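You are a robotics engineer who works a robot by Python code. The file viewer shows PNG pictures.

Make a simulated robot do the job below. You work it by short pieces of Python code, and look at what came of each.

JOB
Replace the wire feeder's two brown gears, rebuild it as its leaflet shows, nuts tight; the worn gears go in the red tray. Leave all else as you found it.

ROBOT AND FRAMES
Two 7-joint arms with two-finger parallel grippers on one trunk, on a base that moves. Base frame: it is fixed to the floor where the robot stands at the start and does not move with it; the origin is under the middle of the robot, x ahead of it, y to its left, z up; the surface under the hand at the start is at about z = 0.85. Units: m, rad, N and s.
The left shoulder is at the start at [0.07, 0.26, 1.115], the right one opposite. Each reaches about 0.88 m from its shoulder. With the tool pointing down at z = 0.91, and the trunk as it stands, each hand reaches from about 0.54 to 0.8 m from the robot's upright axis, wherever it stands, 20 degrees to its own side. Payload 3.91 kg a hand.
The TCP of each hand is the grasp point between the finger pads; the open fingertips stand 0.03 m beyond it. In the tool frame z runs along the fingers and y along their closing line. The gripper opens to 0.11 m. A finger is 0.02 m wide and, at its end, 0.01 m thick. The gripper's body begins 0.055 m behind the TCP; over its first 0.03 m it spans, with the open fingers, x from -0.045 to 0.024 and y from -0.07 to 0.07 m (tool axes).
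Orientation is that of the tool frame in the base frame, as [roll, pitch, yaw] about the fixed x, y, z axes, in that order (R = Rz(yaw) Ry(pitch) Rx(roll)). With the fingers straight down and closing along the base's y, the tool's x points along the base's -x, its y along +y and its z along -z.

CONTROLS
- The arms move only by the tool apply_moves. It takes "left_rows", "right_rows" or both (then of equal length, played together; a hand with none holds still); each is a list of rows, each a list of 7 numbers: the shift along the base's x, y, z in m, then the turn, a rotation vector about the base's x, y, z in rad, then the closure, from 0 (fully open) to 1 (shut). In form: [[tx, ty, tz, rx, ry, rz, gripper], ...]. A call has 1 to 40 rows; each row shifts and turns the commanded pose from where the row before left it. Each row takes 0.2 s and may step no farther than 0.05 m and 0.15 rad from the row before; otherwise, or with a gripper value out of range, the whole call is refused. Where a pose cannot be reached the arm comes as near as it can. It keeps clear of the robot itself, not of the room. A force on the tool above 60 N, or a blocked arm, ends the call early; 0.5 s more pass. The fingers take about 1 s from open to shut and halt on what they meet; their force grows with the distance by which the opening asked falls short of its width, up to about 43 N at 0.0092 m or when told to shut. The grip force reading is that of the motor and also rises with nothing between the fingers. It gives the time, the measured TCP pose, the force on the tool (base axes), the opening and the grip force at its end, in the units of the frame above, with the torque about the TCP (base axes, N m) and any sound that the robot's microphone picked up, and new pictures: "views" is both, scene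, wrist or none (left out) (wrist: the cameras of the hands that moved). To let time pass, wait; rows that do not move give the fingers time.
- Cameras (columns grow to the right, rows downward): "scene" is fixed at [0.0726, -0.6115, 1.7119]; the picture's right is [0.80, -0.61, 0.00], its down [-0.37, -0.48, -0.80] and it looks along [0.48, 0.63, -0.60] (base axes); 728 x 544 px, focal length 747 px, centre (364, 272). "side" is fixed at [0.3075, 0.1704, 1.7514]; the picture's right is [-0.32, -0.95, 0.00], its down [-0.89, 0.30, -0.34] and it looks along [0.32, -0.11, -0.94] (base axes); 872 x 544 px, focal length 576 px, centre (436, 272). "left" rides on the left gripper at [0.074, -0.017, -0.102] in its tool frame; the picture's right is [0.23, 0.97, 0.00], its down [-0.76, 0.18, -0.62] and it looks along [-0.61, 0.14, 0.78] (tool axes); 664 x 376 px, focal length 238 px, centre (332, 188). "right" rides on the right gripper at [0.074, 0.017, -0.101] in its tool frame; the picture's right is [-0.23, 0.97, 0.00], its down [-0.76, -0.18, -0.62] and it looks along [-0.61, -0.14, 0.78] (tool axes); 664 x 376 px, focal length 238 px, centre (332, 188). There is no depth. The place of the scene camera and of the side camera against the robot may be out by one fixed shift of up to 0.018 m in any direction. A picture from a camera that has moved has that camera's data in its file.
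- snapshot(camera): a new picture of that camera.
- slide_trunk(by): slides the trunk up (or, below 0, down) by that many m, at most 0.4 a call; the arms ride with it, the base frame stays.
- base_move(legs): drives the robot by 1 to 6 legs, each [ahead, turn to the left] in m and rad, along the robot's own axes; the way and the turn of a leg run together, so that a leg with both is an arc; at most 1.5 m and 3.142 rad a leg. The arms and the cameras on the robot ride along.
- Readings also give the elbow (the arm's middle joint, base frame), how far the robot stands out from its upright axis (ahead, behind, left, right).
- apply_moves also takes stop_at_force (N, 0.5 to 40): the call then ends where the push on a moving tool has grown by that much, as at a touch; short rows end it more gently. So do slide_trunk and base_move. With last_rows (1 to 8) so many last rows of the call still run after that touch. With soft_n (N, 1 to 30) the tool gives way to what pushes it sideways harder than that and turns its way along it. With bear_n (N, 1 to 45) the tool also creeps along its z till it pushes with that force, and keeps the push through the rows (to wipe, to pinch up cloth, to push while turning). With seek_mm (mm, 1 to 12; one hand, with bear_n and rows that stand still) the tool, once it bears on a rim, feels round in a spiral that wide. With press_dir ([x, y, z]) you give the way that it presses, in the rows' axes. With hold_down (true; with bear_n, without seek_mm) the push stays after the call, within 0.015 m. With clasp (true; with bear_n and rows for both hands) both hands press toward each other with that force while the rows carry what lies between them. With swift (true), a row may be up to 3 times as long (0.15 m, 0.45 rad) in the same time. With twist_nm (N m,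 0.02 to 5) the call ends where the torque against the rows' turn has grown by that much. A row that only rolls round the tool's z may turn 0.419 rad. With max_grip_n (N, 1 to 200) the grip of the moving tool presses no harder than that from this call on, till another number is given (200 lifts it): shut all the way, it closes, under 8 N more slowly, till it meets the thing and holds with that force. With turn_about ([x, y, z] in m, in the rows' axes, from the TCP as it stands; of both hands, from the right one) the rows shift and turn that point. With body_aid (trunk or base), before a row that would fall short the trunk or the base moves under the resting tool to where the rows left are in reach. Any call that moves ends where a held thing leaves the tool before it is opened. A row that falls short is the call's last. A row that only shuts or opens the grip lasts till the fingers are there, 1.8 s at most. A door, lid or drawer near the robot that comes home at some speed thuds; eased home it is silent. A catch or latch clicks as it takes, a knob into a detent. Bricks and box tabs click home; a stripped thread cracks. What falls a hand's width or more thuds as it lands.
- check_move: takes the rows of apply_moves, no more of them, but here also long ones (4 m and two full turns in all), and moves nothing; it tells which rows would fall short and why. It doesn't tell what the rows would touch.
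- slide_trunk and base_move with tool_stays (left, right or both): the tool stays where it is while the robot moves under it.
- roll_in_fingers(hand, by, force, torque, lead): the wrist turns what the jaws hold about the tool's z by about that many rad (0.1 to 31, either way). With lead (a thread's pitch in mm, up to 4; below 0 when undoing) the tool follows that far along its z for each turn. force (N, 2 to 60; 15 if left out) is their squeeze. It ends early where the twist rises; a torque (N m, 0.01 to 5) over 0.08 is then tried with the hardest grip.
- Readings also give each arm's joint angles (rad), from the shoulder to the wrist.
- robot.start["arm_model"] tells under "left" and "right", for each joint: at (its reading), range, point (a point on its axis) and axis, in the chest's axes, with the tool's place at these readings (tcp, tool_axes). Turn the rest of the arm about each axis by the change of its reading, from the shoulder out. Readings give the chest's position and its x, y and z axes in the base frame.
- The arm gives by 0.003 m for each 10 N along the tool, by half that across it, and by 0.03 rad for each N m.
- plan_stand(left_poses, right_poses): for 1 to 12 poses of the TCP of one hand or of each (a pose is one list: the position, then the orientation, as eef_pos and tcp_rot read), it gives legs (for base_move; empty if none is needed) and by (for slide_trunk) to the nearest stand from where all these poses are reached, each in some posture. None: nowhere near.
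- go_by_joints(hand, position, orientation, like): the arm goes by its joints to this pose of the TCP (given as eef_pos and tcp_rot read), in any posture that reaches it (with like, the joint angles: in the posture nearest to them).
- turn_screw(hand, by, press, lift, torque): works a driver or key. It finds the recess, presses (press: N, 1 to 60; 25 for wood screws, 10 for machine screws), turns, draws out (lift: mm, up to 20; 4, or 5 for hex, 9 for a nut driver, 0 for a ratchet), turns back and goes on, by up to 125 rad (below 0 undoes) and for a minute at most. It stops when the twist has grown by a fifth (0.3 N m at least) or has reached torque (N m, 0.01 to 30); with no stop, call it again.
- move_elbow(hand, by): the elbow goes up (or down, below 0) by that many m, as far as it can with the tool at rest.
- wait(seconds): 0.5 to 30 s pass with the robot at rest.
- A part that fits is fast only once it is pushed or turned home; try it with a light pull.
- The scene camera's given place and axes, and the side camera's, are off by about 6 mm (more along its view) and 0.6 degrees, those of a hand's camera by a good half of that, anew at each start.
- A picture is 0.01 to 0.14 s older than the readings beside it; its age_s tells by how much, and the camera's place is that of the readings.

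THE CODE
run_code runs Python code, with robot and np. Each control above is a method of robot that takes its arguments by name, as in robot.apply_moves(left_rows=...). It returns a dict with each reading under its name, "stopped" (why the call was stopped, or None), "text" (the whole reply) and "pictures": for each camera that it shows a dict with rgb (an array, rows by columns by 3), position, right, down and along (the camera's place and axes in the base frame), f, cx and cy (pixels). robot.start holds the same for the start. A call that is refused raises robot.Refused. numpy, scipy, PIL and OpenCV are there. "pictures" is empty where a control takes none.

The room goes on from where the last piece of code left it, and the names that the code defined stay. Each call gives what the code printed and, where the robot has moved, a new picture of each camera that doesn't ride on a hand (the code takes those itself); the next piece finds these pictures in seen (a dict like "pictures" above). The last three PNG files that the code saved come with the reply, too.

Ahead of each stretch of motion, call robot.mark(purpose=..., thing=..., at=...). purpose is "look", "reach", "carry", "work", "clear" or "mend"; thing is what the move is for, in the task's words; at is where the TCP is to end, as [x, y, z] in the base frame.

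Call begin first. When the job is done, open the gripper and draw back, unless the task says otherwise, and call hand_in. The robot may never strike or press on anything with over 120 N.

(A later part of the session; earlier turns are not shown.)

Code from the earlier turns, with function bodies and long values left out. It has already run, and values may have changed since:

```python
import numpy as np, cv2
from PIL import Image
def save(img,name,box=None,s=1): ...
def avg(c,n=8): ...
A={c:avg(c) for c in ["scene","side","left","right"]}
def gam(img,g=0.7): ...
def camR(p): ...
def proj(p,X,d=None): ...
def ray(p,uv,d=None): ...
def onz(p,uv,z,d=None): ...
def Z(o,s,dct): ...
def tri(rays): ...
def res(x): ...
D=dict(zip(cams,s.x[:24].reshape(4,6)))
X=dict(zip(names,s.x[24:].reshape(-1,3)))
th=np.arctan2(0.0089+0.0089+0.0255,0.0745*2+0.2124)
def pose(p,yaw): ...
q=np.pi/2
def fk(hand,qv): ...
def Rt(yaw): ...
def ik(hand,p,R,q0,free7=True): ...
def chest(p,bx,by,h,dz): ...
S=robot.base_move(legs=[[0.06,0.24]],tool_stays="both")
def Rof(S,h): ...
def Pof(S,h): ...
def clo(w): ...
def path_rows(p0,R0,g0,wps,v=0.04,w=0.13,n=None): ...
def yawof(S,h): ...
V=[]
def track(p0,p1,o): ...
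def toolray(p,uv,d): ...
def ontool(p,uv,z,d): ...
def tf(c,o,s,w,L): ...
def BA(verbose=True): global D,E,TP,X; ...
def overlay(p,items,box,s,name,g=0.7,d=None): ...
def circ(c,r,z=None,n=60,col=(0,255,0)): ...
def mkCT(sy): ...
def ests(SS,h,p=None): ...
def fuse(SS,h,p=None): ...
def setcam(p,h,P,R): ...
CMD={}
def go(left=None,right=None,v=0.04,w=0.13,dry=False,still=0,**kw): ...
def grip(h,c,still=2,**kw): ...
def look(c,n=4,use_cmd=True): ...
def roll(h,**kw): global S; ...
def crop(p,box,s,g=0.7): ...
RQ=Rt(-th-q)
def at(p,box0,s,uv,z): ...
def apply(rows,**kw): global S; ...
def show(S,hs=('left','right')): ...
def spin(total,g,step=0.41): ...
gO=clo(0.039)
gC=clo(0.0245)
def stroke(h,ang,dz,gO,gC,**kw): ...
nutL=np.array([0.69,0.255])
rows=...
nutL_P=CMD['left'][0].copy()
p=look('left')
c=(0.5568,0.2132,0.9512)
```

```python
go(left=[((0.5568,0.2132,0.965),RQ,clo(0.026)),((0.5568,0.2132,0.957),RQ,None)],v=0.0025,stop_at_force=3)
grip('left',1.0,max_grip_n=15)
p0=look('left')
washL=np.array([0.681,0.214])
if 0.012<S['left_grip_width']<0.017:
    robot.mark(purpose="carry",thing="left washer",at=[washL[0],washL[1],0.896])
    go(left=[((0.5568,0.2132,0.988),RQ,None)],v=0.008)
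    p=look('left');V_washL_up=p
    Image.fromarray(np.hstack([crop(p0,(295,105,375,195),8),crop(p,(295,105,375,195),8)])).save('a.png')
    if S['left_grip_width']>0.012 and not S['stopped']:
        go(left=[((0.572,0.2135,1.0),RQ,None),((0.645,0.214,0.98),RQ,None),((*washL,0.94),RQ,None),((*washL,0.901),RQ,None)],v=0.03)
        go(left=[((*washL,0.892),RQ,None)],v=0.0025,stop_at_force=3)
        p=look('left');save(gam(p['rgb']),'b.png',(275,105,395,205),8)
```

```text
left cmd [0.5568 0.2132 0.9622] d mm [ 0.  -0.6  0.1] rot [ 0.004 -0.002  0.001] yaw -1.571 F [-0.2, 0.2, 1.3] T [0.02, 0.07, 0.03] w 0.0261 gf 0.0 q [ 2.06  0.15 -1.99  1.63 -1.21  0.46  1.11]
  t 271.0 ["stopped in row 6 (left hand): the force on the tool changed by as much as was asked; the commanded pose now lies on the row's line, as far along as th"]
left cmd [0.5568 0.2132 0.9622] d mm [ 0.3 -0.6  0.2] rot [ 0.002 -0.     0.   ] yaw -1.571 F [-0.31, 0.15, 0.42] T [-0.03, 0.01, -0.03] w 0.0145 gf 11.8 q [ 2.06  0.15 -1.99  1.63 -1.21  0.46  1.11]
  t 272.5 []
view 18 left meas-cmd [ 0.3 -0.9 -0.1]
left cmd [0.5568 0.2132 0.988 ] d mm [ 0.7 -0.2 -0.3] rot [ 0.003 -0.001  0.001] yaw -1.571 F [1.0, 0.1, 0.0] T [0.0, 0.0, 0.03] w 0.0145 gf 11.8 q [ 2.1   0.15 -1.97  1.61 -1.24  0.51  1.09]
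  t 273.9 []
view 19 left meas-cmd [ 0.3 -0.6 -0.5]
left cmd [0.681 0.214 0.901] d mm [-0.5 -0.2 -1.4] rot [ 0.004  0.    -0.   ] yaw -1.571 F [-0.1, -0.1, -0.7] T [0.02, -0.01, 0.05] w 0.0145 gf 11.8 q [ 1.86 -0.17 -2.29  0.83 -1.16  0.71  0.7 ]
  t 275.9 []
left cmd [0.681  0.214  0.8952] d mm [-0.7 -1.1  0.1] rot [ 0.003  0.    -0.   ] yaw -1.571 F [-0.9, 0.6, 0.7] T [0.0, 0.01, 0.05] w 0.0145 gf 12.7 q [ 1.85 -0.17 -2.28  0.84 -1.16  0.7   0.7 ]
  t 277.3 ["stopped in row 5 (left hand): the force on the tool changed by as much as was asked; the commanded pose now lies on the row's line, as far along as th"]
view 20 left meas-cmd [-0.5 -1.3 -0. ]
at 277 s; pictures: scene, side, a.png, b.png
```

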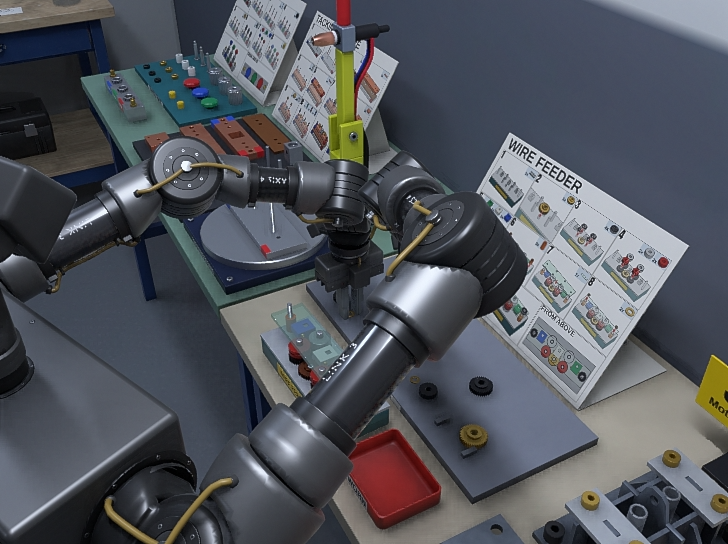

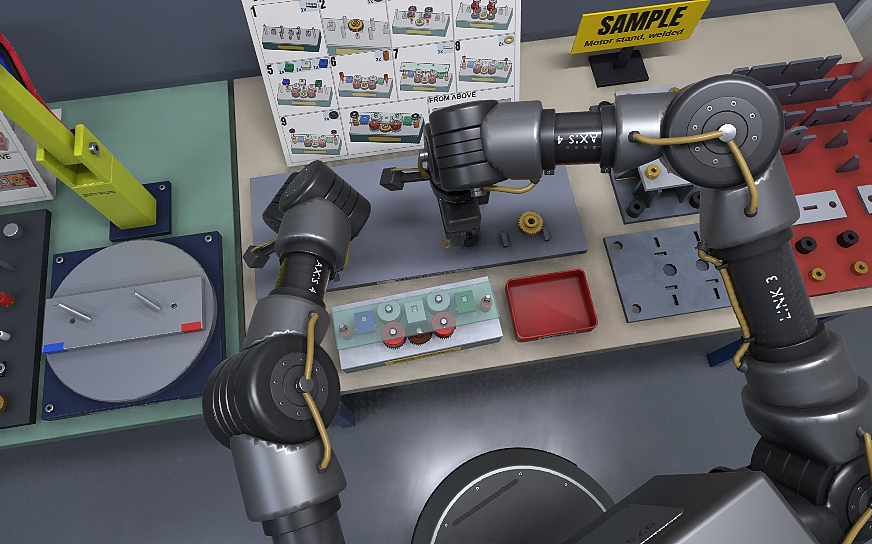

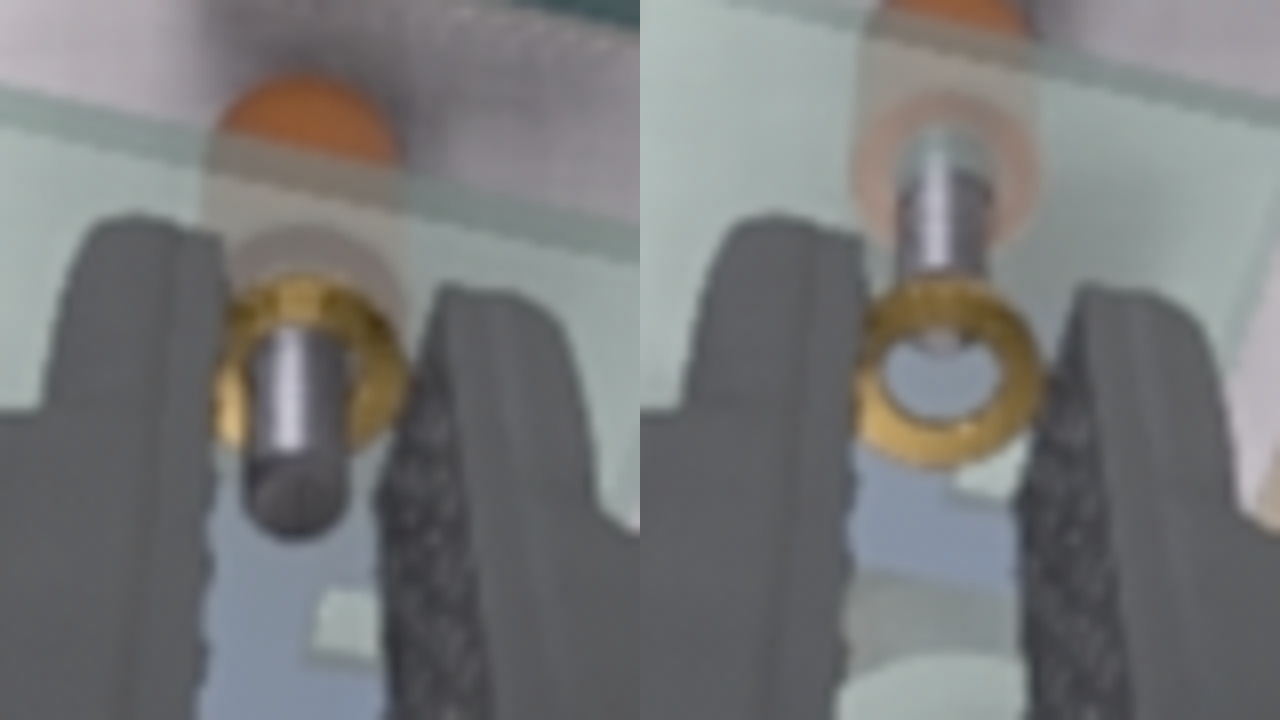

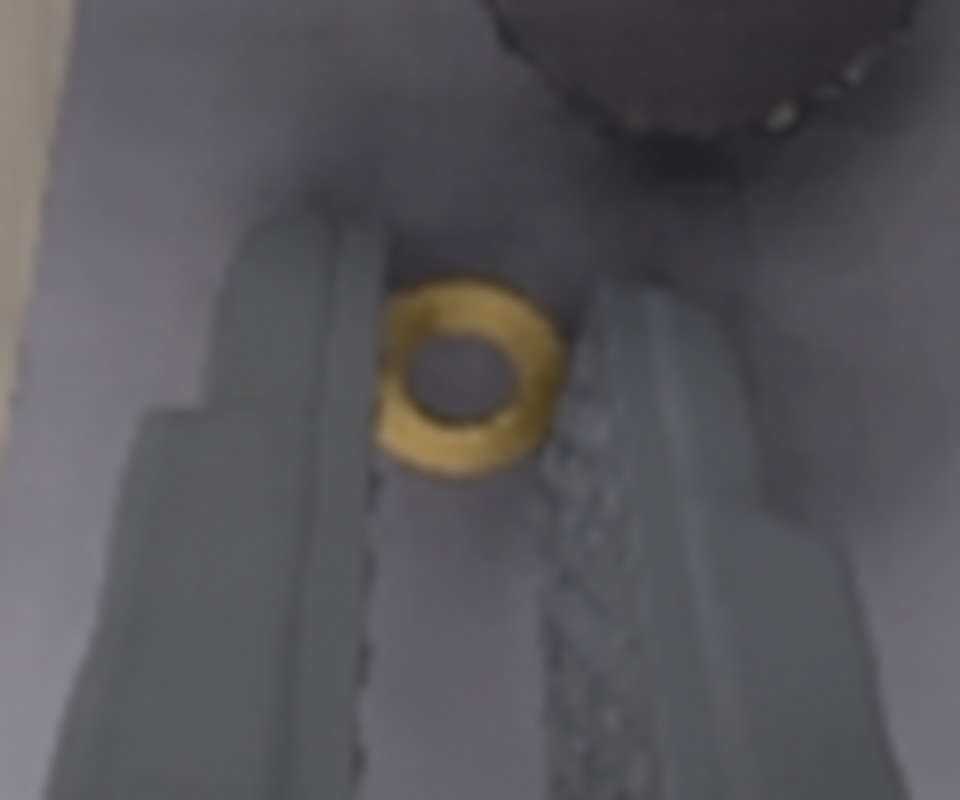

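```python
washL_P=CMD['left'][0].copy()
p=V[17]
a=at(p,(275,105),10,(143,105),0.932);b=at(p,(275,105),10,(1090,308),0.932);print(a,b,np.linalg.norm(a-b),(a+b)/2)
print('bottom',at(p,(275,105),10,(155,62),0.927),at(p,(275,105),10,(155,62),0.926))
SL=np.array([0.5565,0.2129]);SR=np.array([0.5313,-0.0012]);th2=np.arctan2(*(SL-SR));print(np.degrees(th2),np.linalg.norm(SL-SR))
CC=(SL+SR)/2;print(CC)
wp=[((*washL_P[:2],0.93),RQ,None),((0.66,0.2,0.975),RQ,clo(0.04)),((0.59,0.14,1.0),RQ,clo(0.065)),((CC[0],CC[1],0.99),RQ,clo(0.072)),((CC[0],CC[1],0.953),RQ,None)]
go(left=wp,v=0.03,dry=True)
```

```text
[0.5298 0.2301 0.932 ] [0.5868 0.2237 0.932 ] 0.05736862327508774 [0.5583 0.2269 0.932 ]
bottom [0.5298 0.2307 0.927 ] [0.5297 0.2303 0.926 ]
6.712942185901535 0.21557794414086057
[0.5439 0.1058]
CHECK 11 every row is in reach
at 277 s; pictures: scene, side
```

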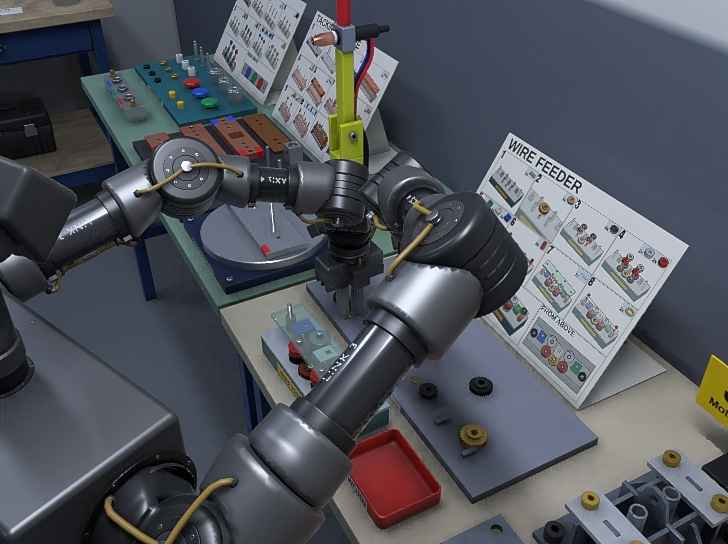

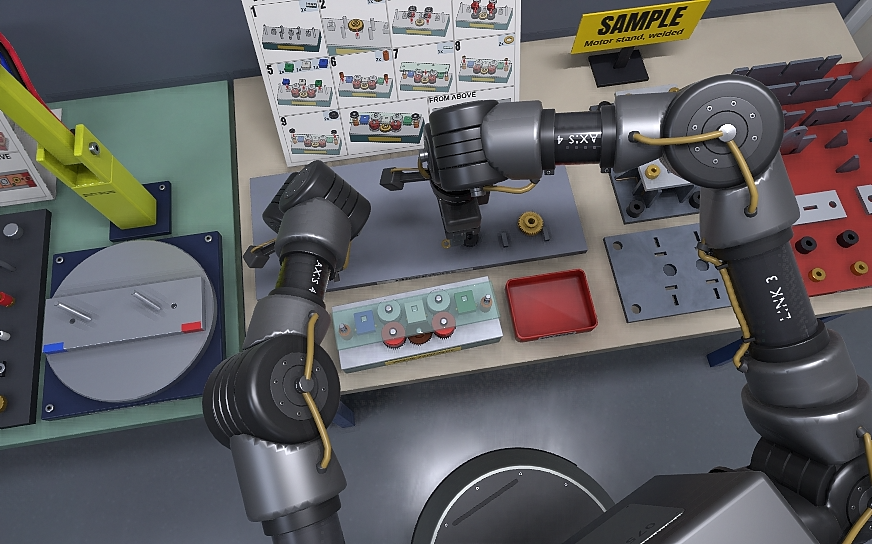

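```python
robot.mark(purpose="clear",thing="left washer",at=[washL_P[0],washL_P[1],0.93])
grip('left',clo(0.026),still=0)
robot.mark(purpose="reach",thing="cover",at=[CC[0],CC[1],0.951])
wp=[((*washL_P[:2],0.93),RQ,None),((0.655,0.205,0.98),RQ,clo(0.04)),((0.575,0.165,1.0),RQ,clo(0.065)),((CC[0]+0.0003,CC[1]+0.003,0.985),RQ,clo(0.072)),((CC[0]+0.0003,CC[1]+0.0003,0.951),RQ,None)]
go(left=wp,v=0.03,still=1)
p=look('left')
uu=np.array([np.sin(th),np.cos(th),0]);vv=np.array([np.cos(th),-np.sin(th),0])
def seg(a,b,n=60,col=(0,255,0)): return np.linspace(a,b,n),col
c3=np.r_[CC,0.932]
overlay(p,[seg(c3+vv*s_*0.02875-uu*0.12,c3+vv*s_*0.02875+uu*0.12,120) for s_ in(1,-1)]+[circ(X[k],0.003) for k in('FL','BL','FR','BR')],(180,0,490,260),4,'a.png')
```

```text
left cmd [0.681  0.214  0.8952] d mm [-0.3 -0.9  0.3] rot [ 0.002 -0.     0.   ] yaw -1.571 F [0.12, 0.28, 0.48] T [0.0, -0.01, 0.01] w 0.0261 gf 0.1 q [ 1.85 -0.17 -2.28  0.83 -1.16  0.7   0.7 ]
  t 277.9 []
left cmd [0.5442 0.1061 0.951 ] d mm [-1.2 -0.1 -0.4] rot [-0.    -0.003  0.002] yaw -1.571 F [-0.3, -0.1, 1.0] T [0.02, -0.02, 0.02] w 0.0711 gf 0.0 q [ 2.04 -0.07 -1.91  1.58 -1.19  0.46  1.3 ]
  t 280.6 []
view 21 left meas-cmd [-1.  -1.2 -0.4]
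at 281 s; pictures: scene, side, a.png
```

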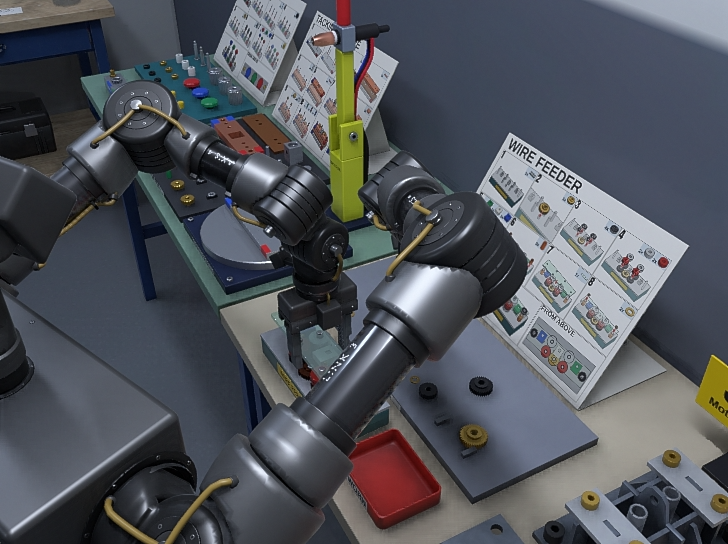

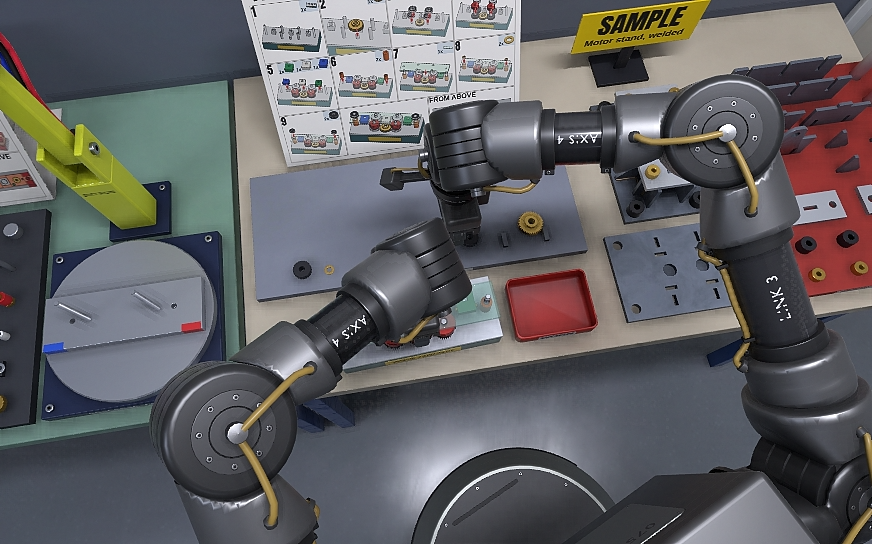

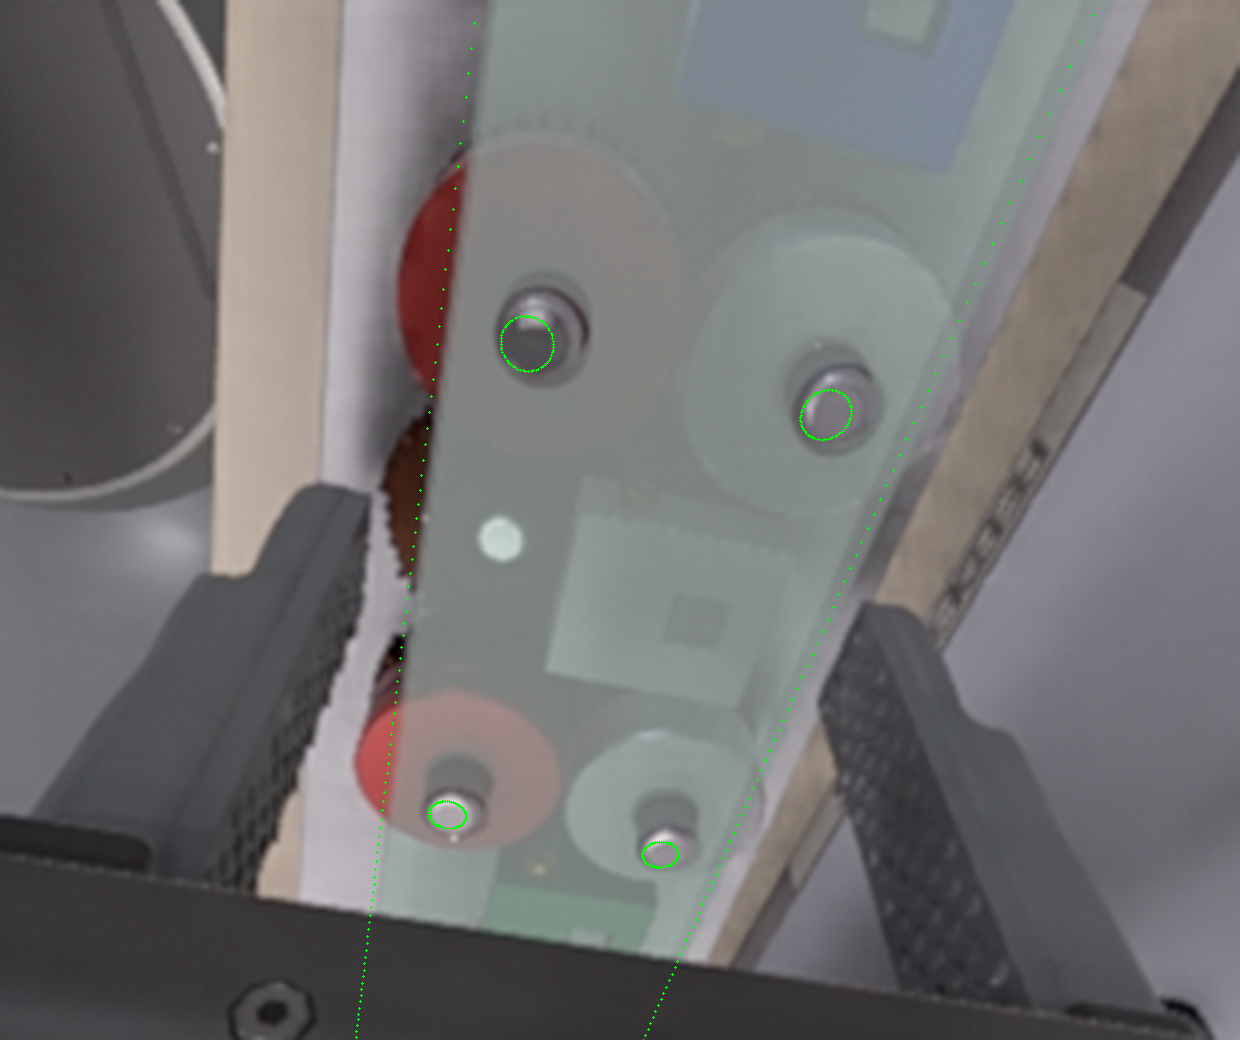

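```python
c=CMD['left'][0]+vv*0.001
go(left=[(c,RQ,clo(0.066))])
grip('left',1.0,max_grip_n=30)
pc0=look('left');cover_P=CMD['left'][0].copy()
robot.mark(purpose="carry",thing="cover",at=[c[0],c[1],0.99])
go(left=[((c[0],c[1],0.958),RQ,None)],v=0.004,stop_at_force=8,still=2)
pc1=look('left')
Image.fromarray(np.hstack([crop(pc0,(240,0,460,260),3),crop(pc1,(240,0,460,260),3)])).save('a.png')
```

```text
left cmd [0.5452 0.106  0.951 ] d mm [-0.8 -1.   0.8] rot [-0.    -0.003  0.001] yaw -1.571 F [0.5, 0.9, 1.0] T [0.01, 0.0, 0.0] w 0.0685 gf 0.0 q [ 2.04 -0.07 -1.91  1.57 -1.19  0.46  1.29]
  t 281.3 []
left cmd [0.5452 0.106  0.951 ] d mm [-1.1 -0.8  0.6] rot [-0.    -0.002  0.001] yaw -1.571 F [-0.13, -0.06, 0.21] T [0.0, 0.07, -0.01] w 0.0576 gf 28.9 q [ 2.04 -0.07 -1.91  1.57 -1.19  0.46  1.29]
  t 282.7 []
view 22 left meas-cmd [-0.8 -1.4  0.5]
left cmd [0.5452 0.106  0.958 ] d mm [-0.4 -0.4  0.1] rot [-0.001 -0.     0.002] yaw -1.571 F [-2.56, -1.36, -2.46] T [-0.06, 0.04, 0.04] w 0.0576 gf 29.1 q [ 2.05 -0.07 -1.91  1.56 -1.2   0.48  1.28]
  t 283.9 []
view 23 left meas-cmd [-0.4 -0.4  0.3]
at 284 s; pictures: scene, side, a.png
```

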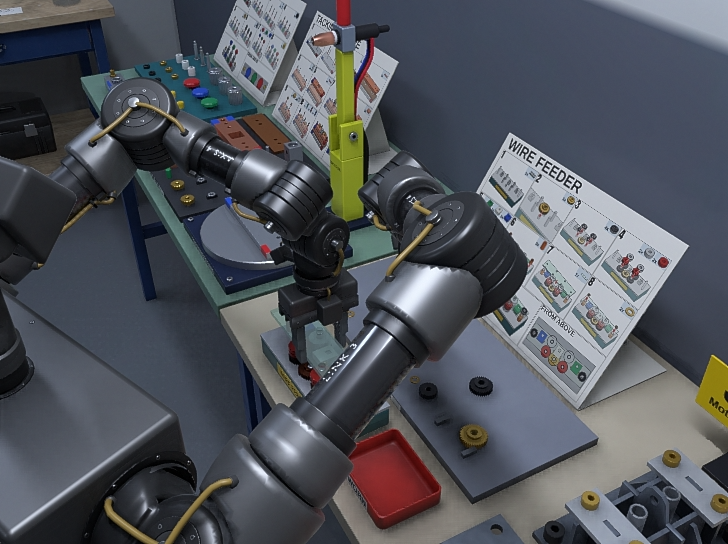

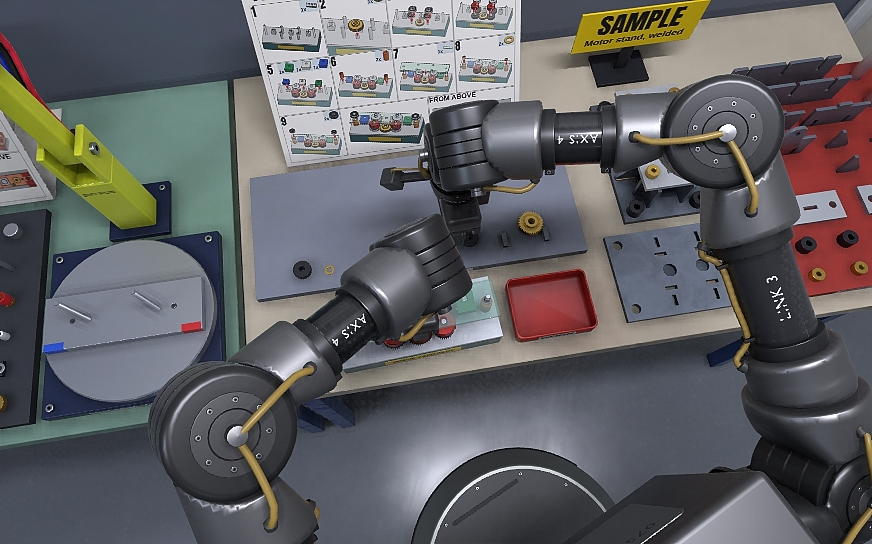

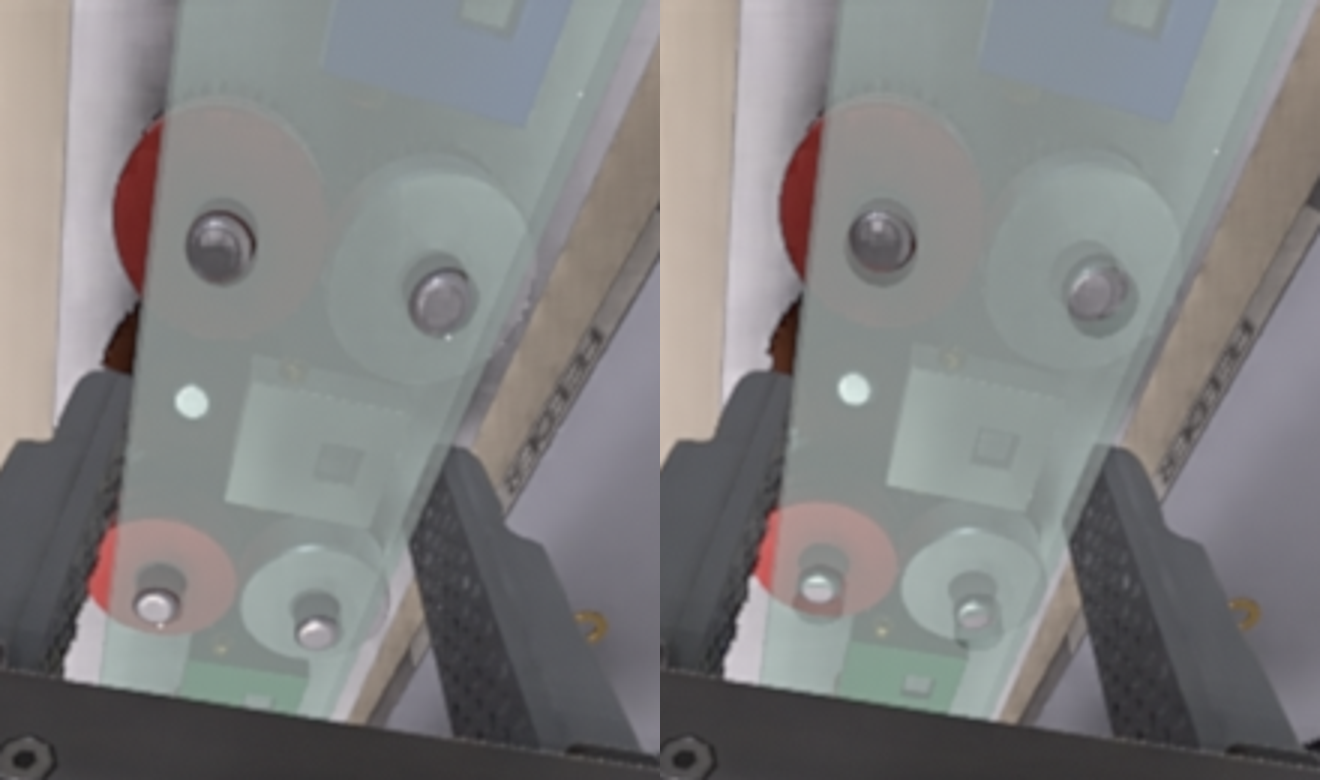

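```python
c=np.array([0.5445,0.1056])
go(left=[((c[0],c[1],0.961),RQ,None),((c[0],c[1],0.968),RQ,None)],v=0.004,stop_at_force=8,still=2)
pc2=look('left')
if not S['stopped']:
    go(left=[((c[0],c[1],0.981),RQ,None)],v=0.005,stop_at_force=8,still=2)
pc3=look('left');cover_up=CMD['left'][0].copy()
Image.fromarray(np.hstack([crop(pc2,(240,0,460,260),3),crop(pc3,(240,0,460,260),3)])).save('a.png')
```

```text
left cmd [0.5445 0.1056 0.968 ] d mm [-0.3 -0.7  1.6] rot [ 0.001 -0.003 -0.   ] yaw -1.571 F [0.24, 0.36, -1.24] T [0.0, 0.02, -0.01] w 0.0576 gf 28.9 q [ 2.08 -0.07 -1.91  1.56 -1.19  0.5   1.29]
  t 285.3 []
view 24 left meas-cmd [-0.5 -1.3  1.4]
left cmd [0.5445 0.1056 0.981 ] d mm [-0.8  0.   1.1] rot [ 0.001 -0.002  0.   ] yaw -1.571 F [0.09, 0.41, -1.76] T [-0.03, 0.02, -0.01] w 0.0576 gf 28.9 q [ 2.1  -0.07 -1.9   1.56 -1.21  0.53  1.28]
  t 286.7 []
view 25 left meas-cmd [-0.4 -0.2  1.1]
at 287 s; pictures: scene, side, a.png
```

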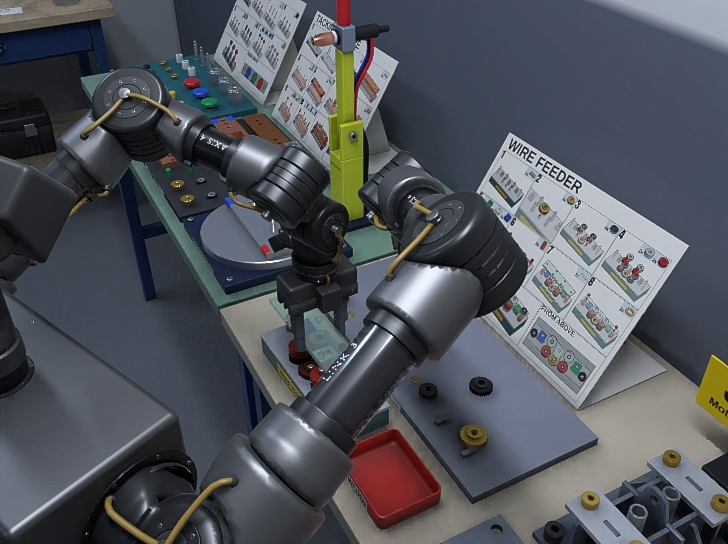

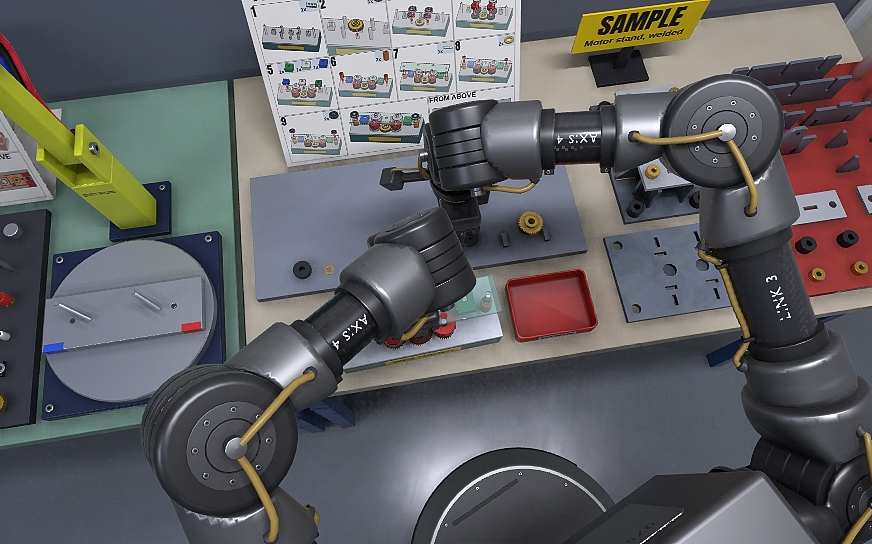

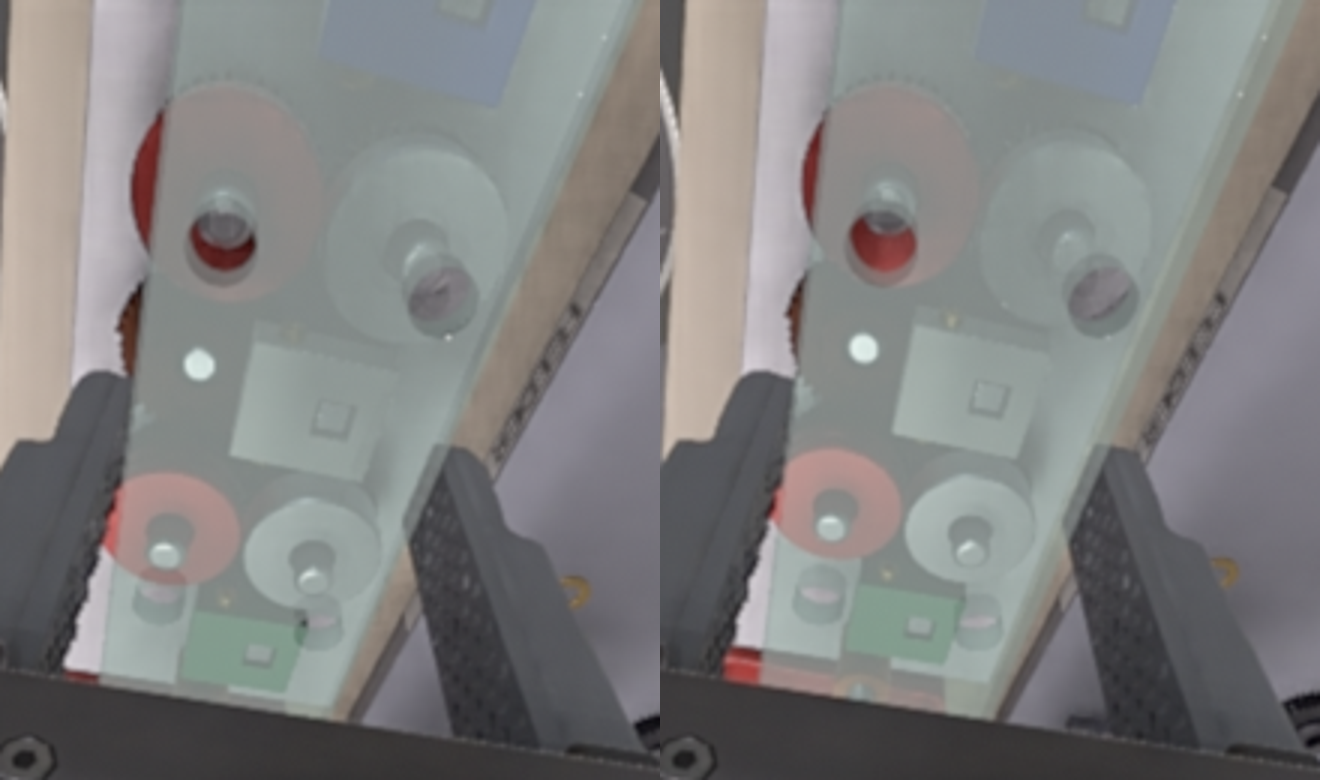

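```python
for a,b in (((271,197),(135,293)),((252,175),(60,303))): print(tri([ray(A['scene'],a,D['scene']),ray(A['side'],b,D['side'])]))
park=np.array([0.53,0.39,1.05])
robot.mark(purpose="carry",thing="cover",at=list(park))
go(left=[((0.5445,0.112,1.0),RQ,None),((0.54,0.2,1.04),RQ,None),(park,RQ,None)],v=0.03)
sd=avg('side',8);sd['cam']='side';sc=avg('scene',8);sc['cam']='scene'
save(gam(sd['rgb']),'a.png',(340,265,500,375),8)
pr=look('right');save(gam(pr['rgb']),'b.png',(60,0,330,230),5)
```

```text
[0.6821 0.4711 0.9886]
[0.7002 0.5721 0.9866]
left cmd [0.53 0.39 1.05] d mm [-1.1 -0.4  2.2] rot [ 0.001 -0.001  0.   ] yaw -1.571 F [-0.3, 0.1, 0.1] T [0.01, 0.0, -0.01] w 0.0576 gf 28.9 q [ 2.33  0.44 -2.22  1.64 -1.25  0.65  0.72]
  t 289.6 []
view 26 right meas-cmd [0.2 0.5 0.9]
at 290 s; pictures: scene, side, a.png, b.png
```

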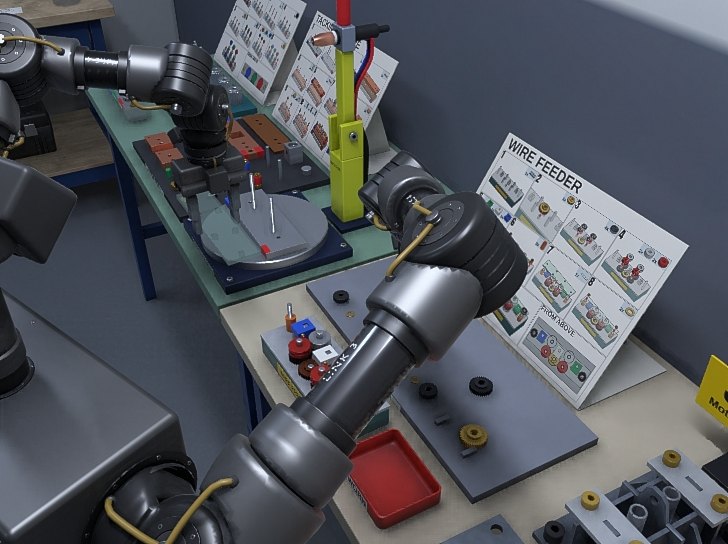

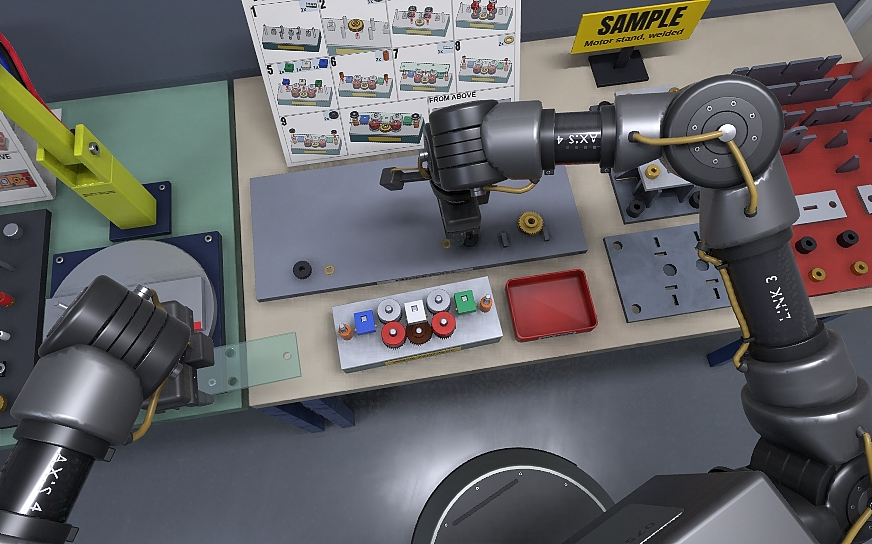

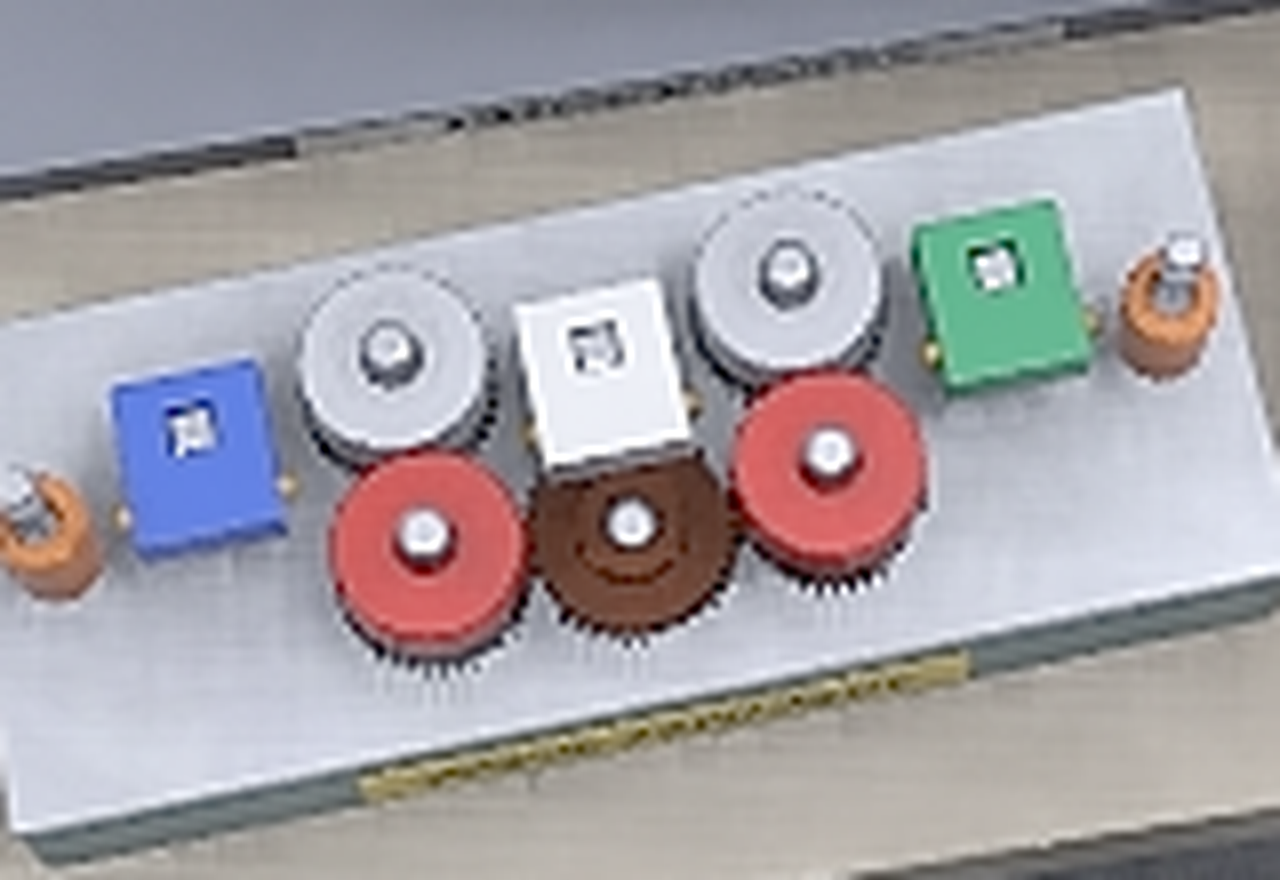

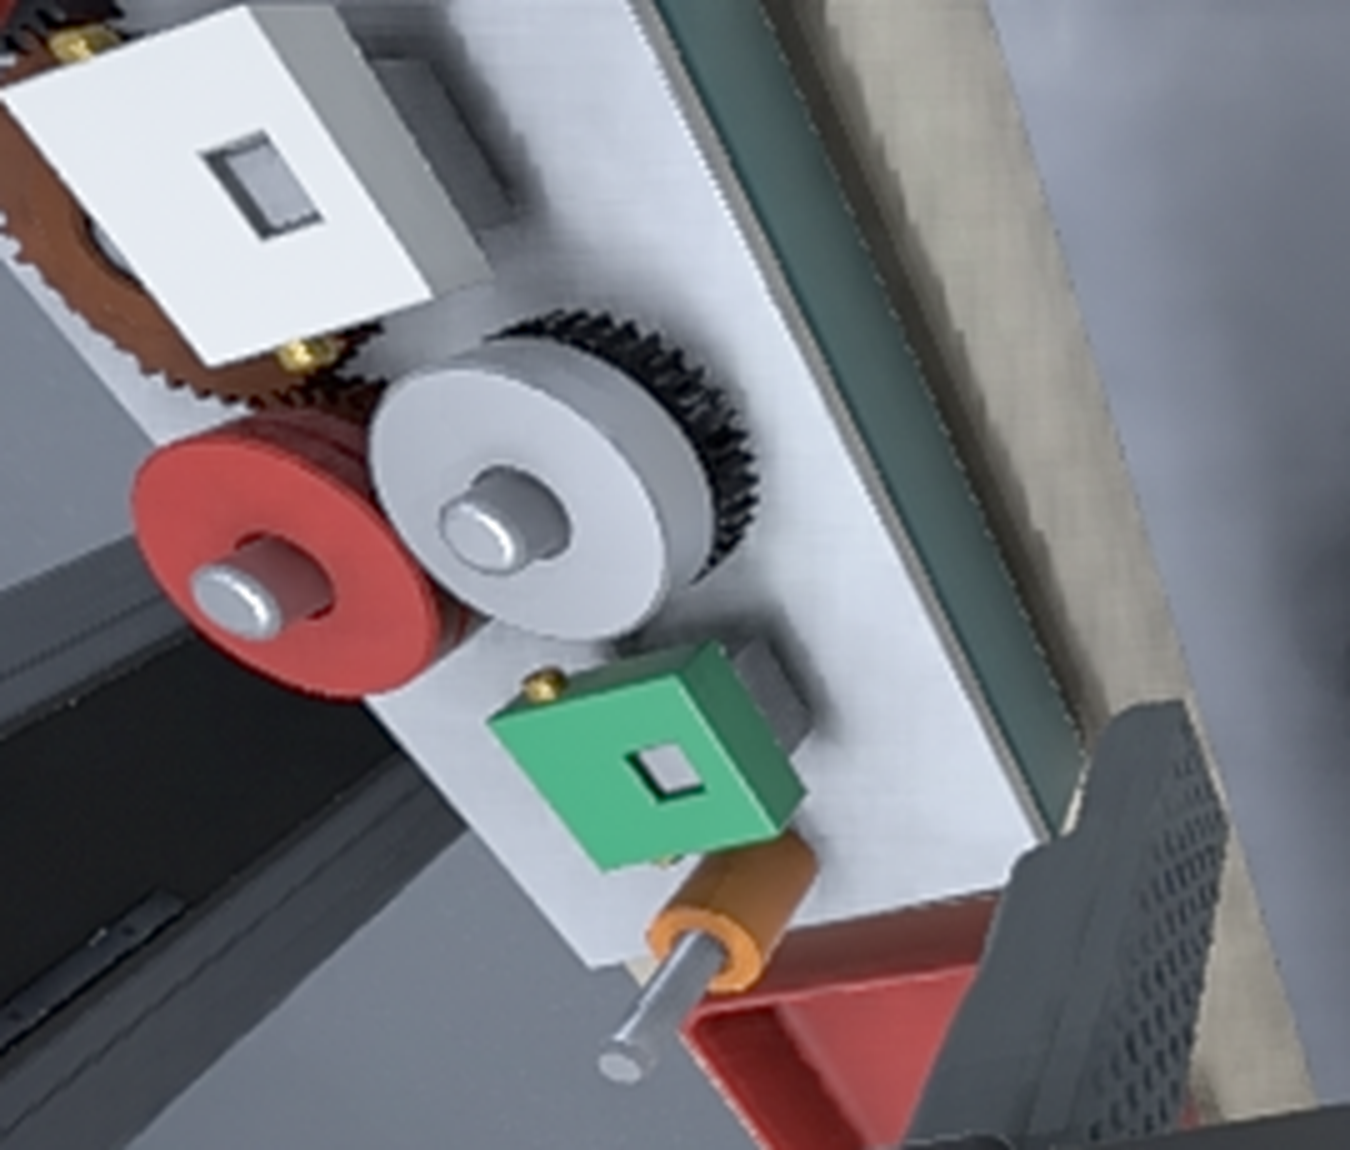

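```python
WG=np.mean([X[k] for k in('wFL','wFR','wBL','wBR')],0);print(WG)
robot.mark(purpose="reach",thing="white wire guide",at=[WG[0],WG[1],0.942])
go(right=[((0.6,0.075,0.99),RQ,None),((WG[0],WG[1],0.982),RQ,None),((WG[0],WG[1],0.966),RQ,None)],v=0.03,still=1)
p=look('right');pg=p
overlay(p,[circ(X[k],0.003) for k in('FL','BL','FR','BR','C')]+[circ(X[k],0.0004) for k in('wFL','wFR','wBL','wBR')],(220,0,440,230),6,'a.png',g=0.8)
```

```text
[0.5515 0.1054 0.9231]
right cmd [0.5515 0.1054 0.966 ] d mm [ 0.6 -0.6  0.8] rot [-0.001 -0.001  0.   ] yaw -1.571 F [0.6, -0.4, -0.1] T [-0.02, -0.01, 0.0] w 0.0444 gf 0.1 q [ 2.06  0.03 -1.91  1.63 -1.22  0.47 -1.18]
  t 291.6 []
view 27 right meas-cmd [1.  0.1 1.1]
at 292 s; pictures: scene, side, a.png
```

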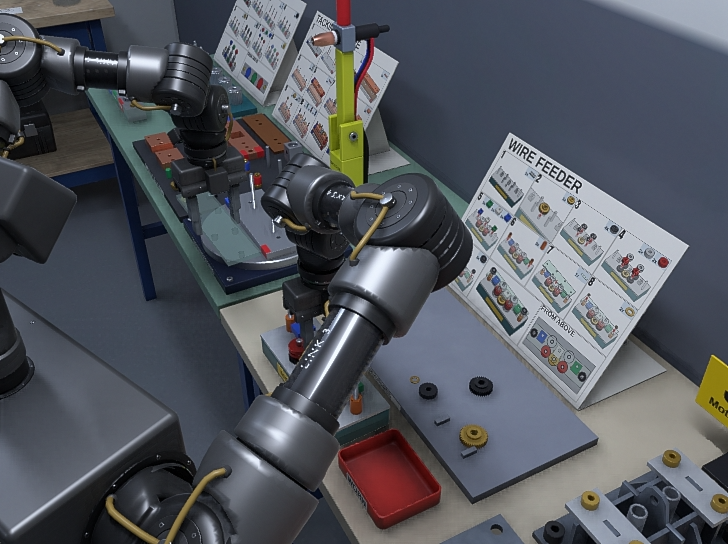

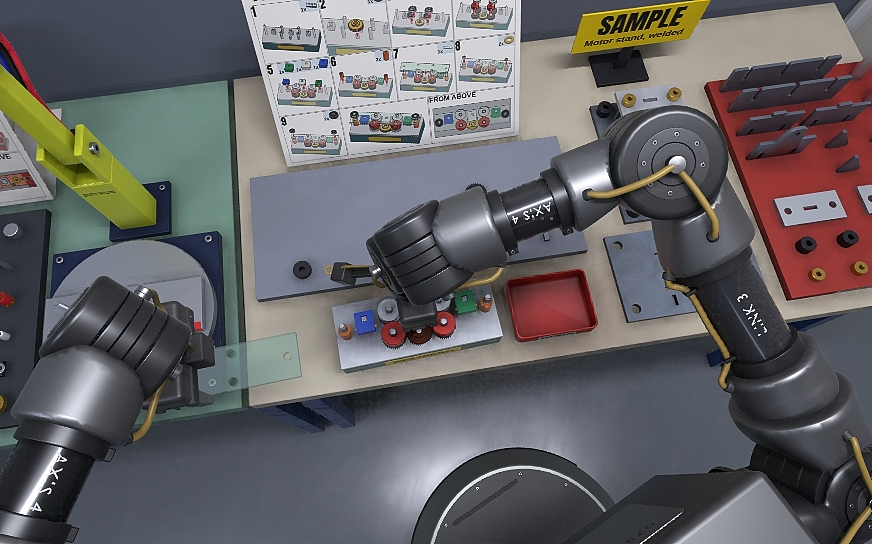

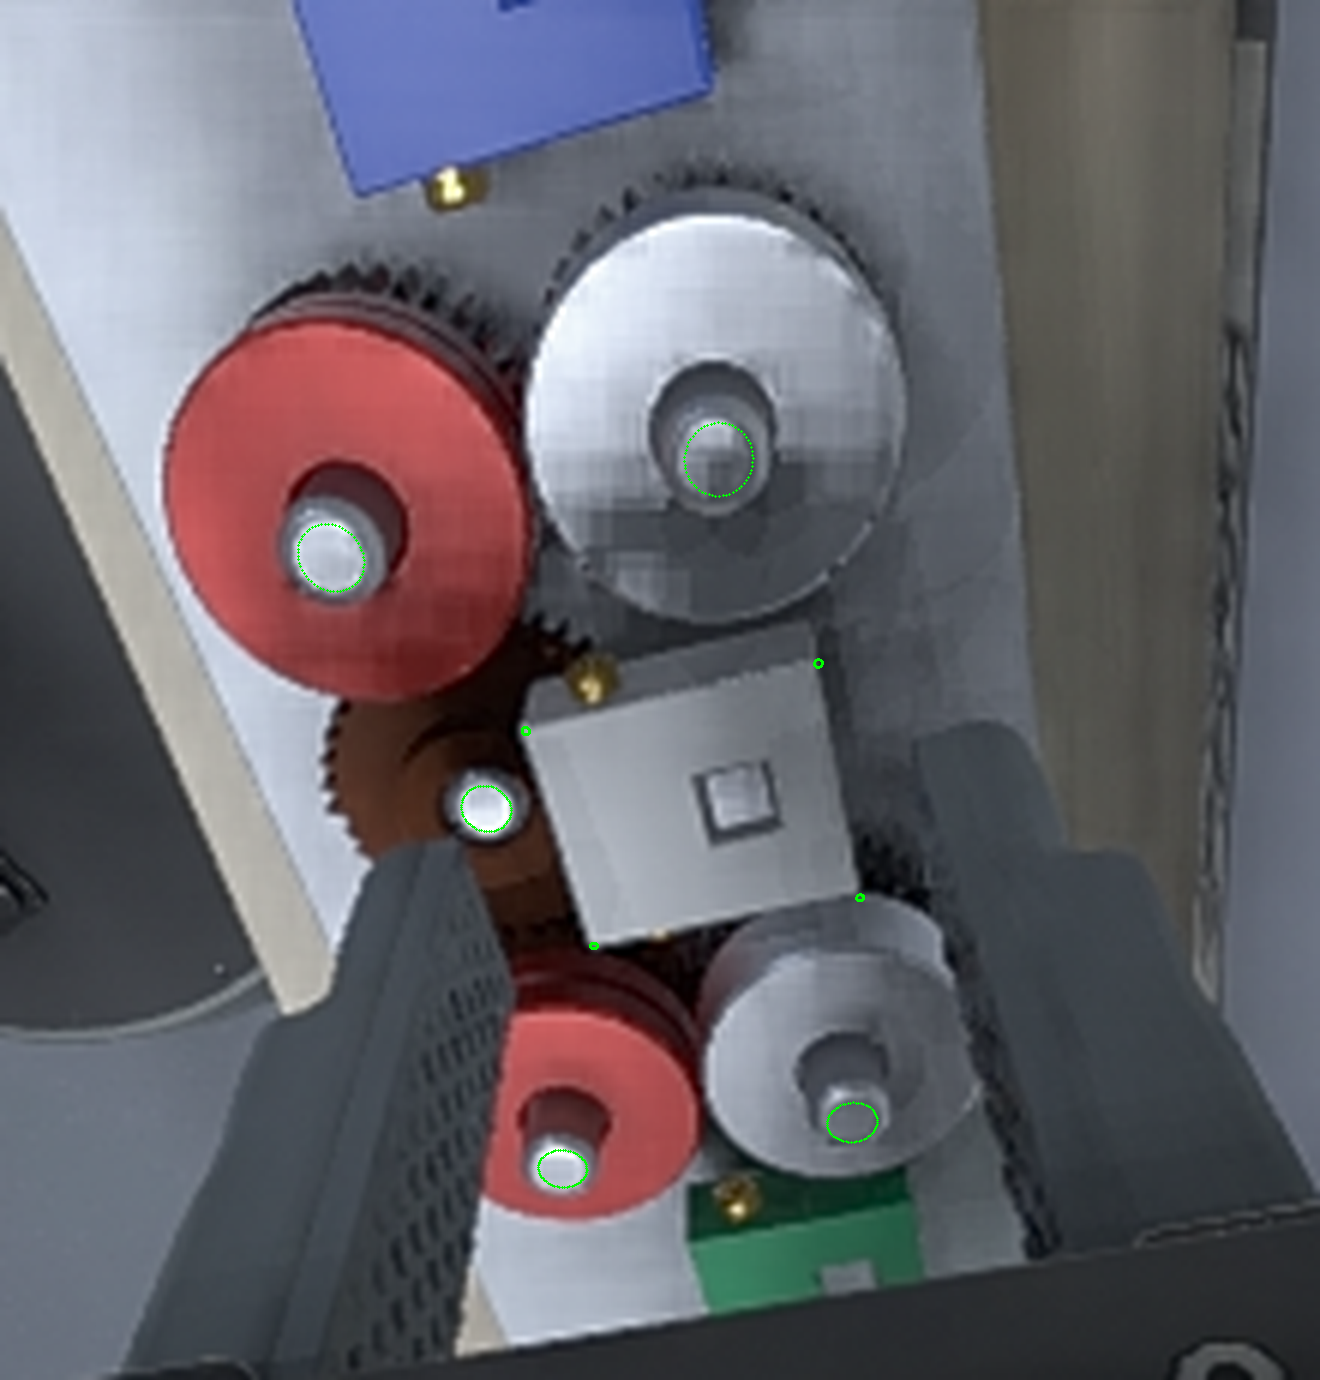

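```python
c=WG[:2]+[-0.0002,0]
go(right=[((c[0],c[1],0.942),RQ,clo(0.042))],v=0.015,stop_at_force=6)
grip('right',1.0,max_grip_n=20)
pw0=look('right');guide_P=CMD['right'][0].copy()
guideM=np.array([0.672,0.058])
robot.mark(purpose="carry",thing="white wire guide",at=[guideM[0],guideM[1],0.897])
if not S['stopped'] and S['right_grip_width']>0.025:
    go(right=[((c[0],c[1],0.962),RQ,None)],v=0.005,stop_at_force=8,still=2)
pw1=look('right')
Image.fromarray(np.hstack([crop(pw0,(270,60,400,220),5),crop(pw1,(270,60,400,220),5)])).save('a.png')
```

```text
right cmd [0.5513 0.1054 0.942 ] d mm [-0.1 -0.4  0. ] rot [0.001 0.002 0.002] yaw -1.571 F [0.5, 0.1, -1.1] T [-0.01, -0.01, 0.0] w 0.0472 gf 0.2 q [ 2.01  0.03 -1.92  1.64 -1.2   0.42 -1.17]
  t 293.5 []
right cmd [0.5513 0.1054 0.942 ] d mm [ 0.4 -0.4 -0.1] rot [-0.002  0.003  0.001] yaw -1.571 F [0.03, -0.13, -0.12] T [-0.04, -0.03, -0.02] w 0.0316 gf 16.5 q [ 2.01  0.02 -1.92  1.63 -1.21  0.42 -1.18]
  t 295.1 []
view 28 right meas-cmd [ 0.9 -0.2 -0.1]
right cmd [0.5513 0.1054 0.962 ] d mm [-0.5  0.8  0.3] rot [-0.001  0.004  0.002] yaw -1.571 F [0.39, -0.09, 0.21] T [0.02, -0.01, 0.0] w 0.0316 gf 17.0 q [ 2.05  0.03 -1.9   1.63 -1.23  0.46 -1.18]
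  t 296.9 []
view 29 right meas-cmd [0.1 1.1 0.2]
at 297 s; pictures: scene, side, a.png
```

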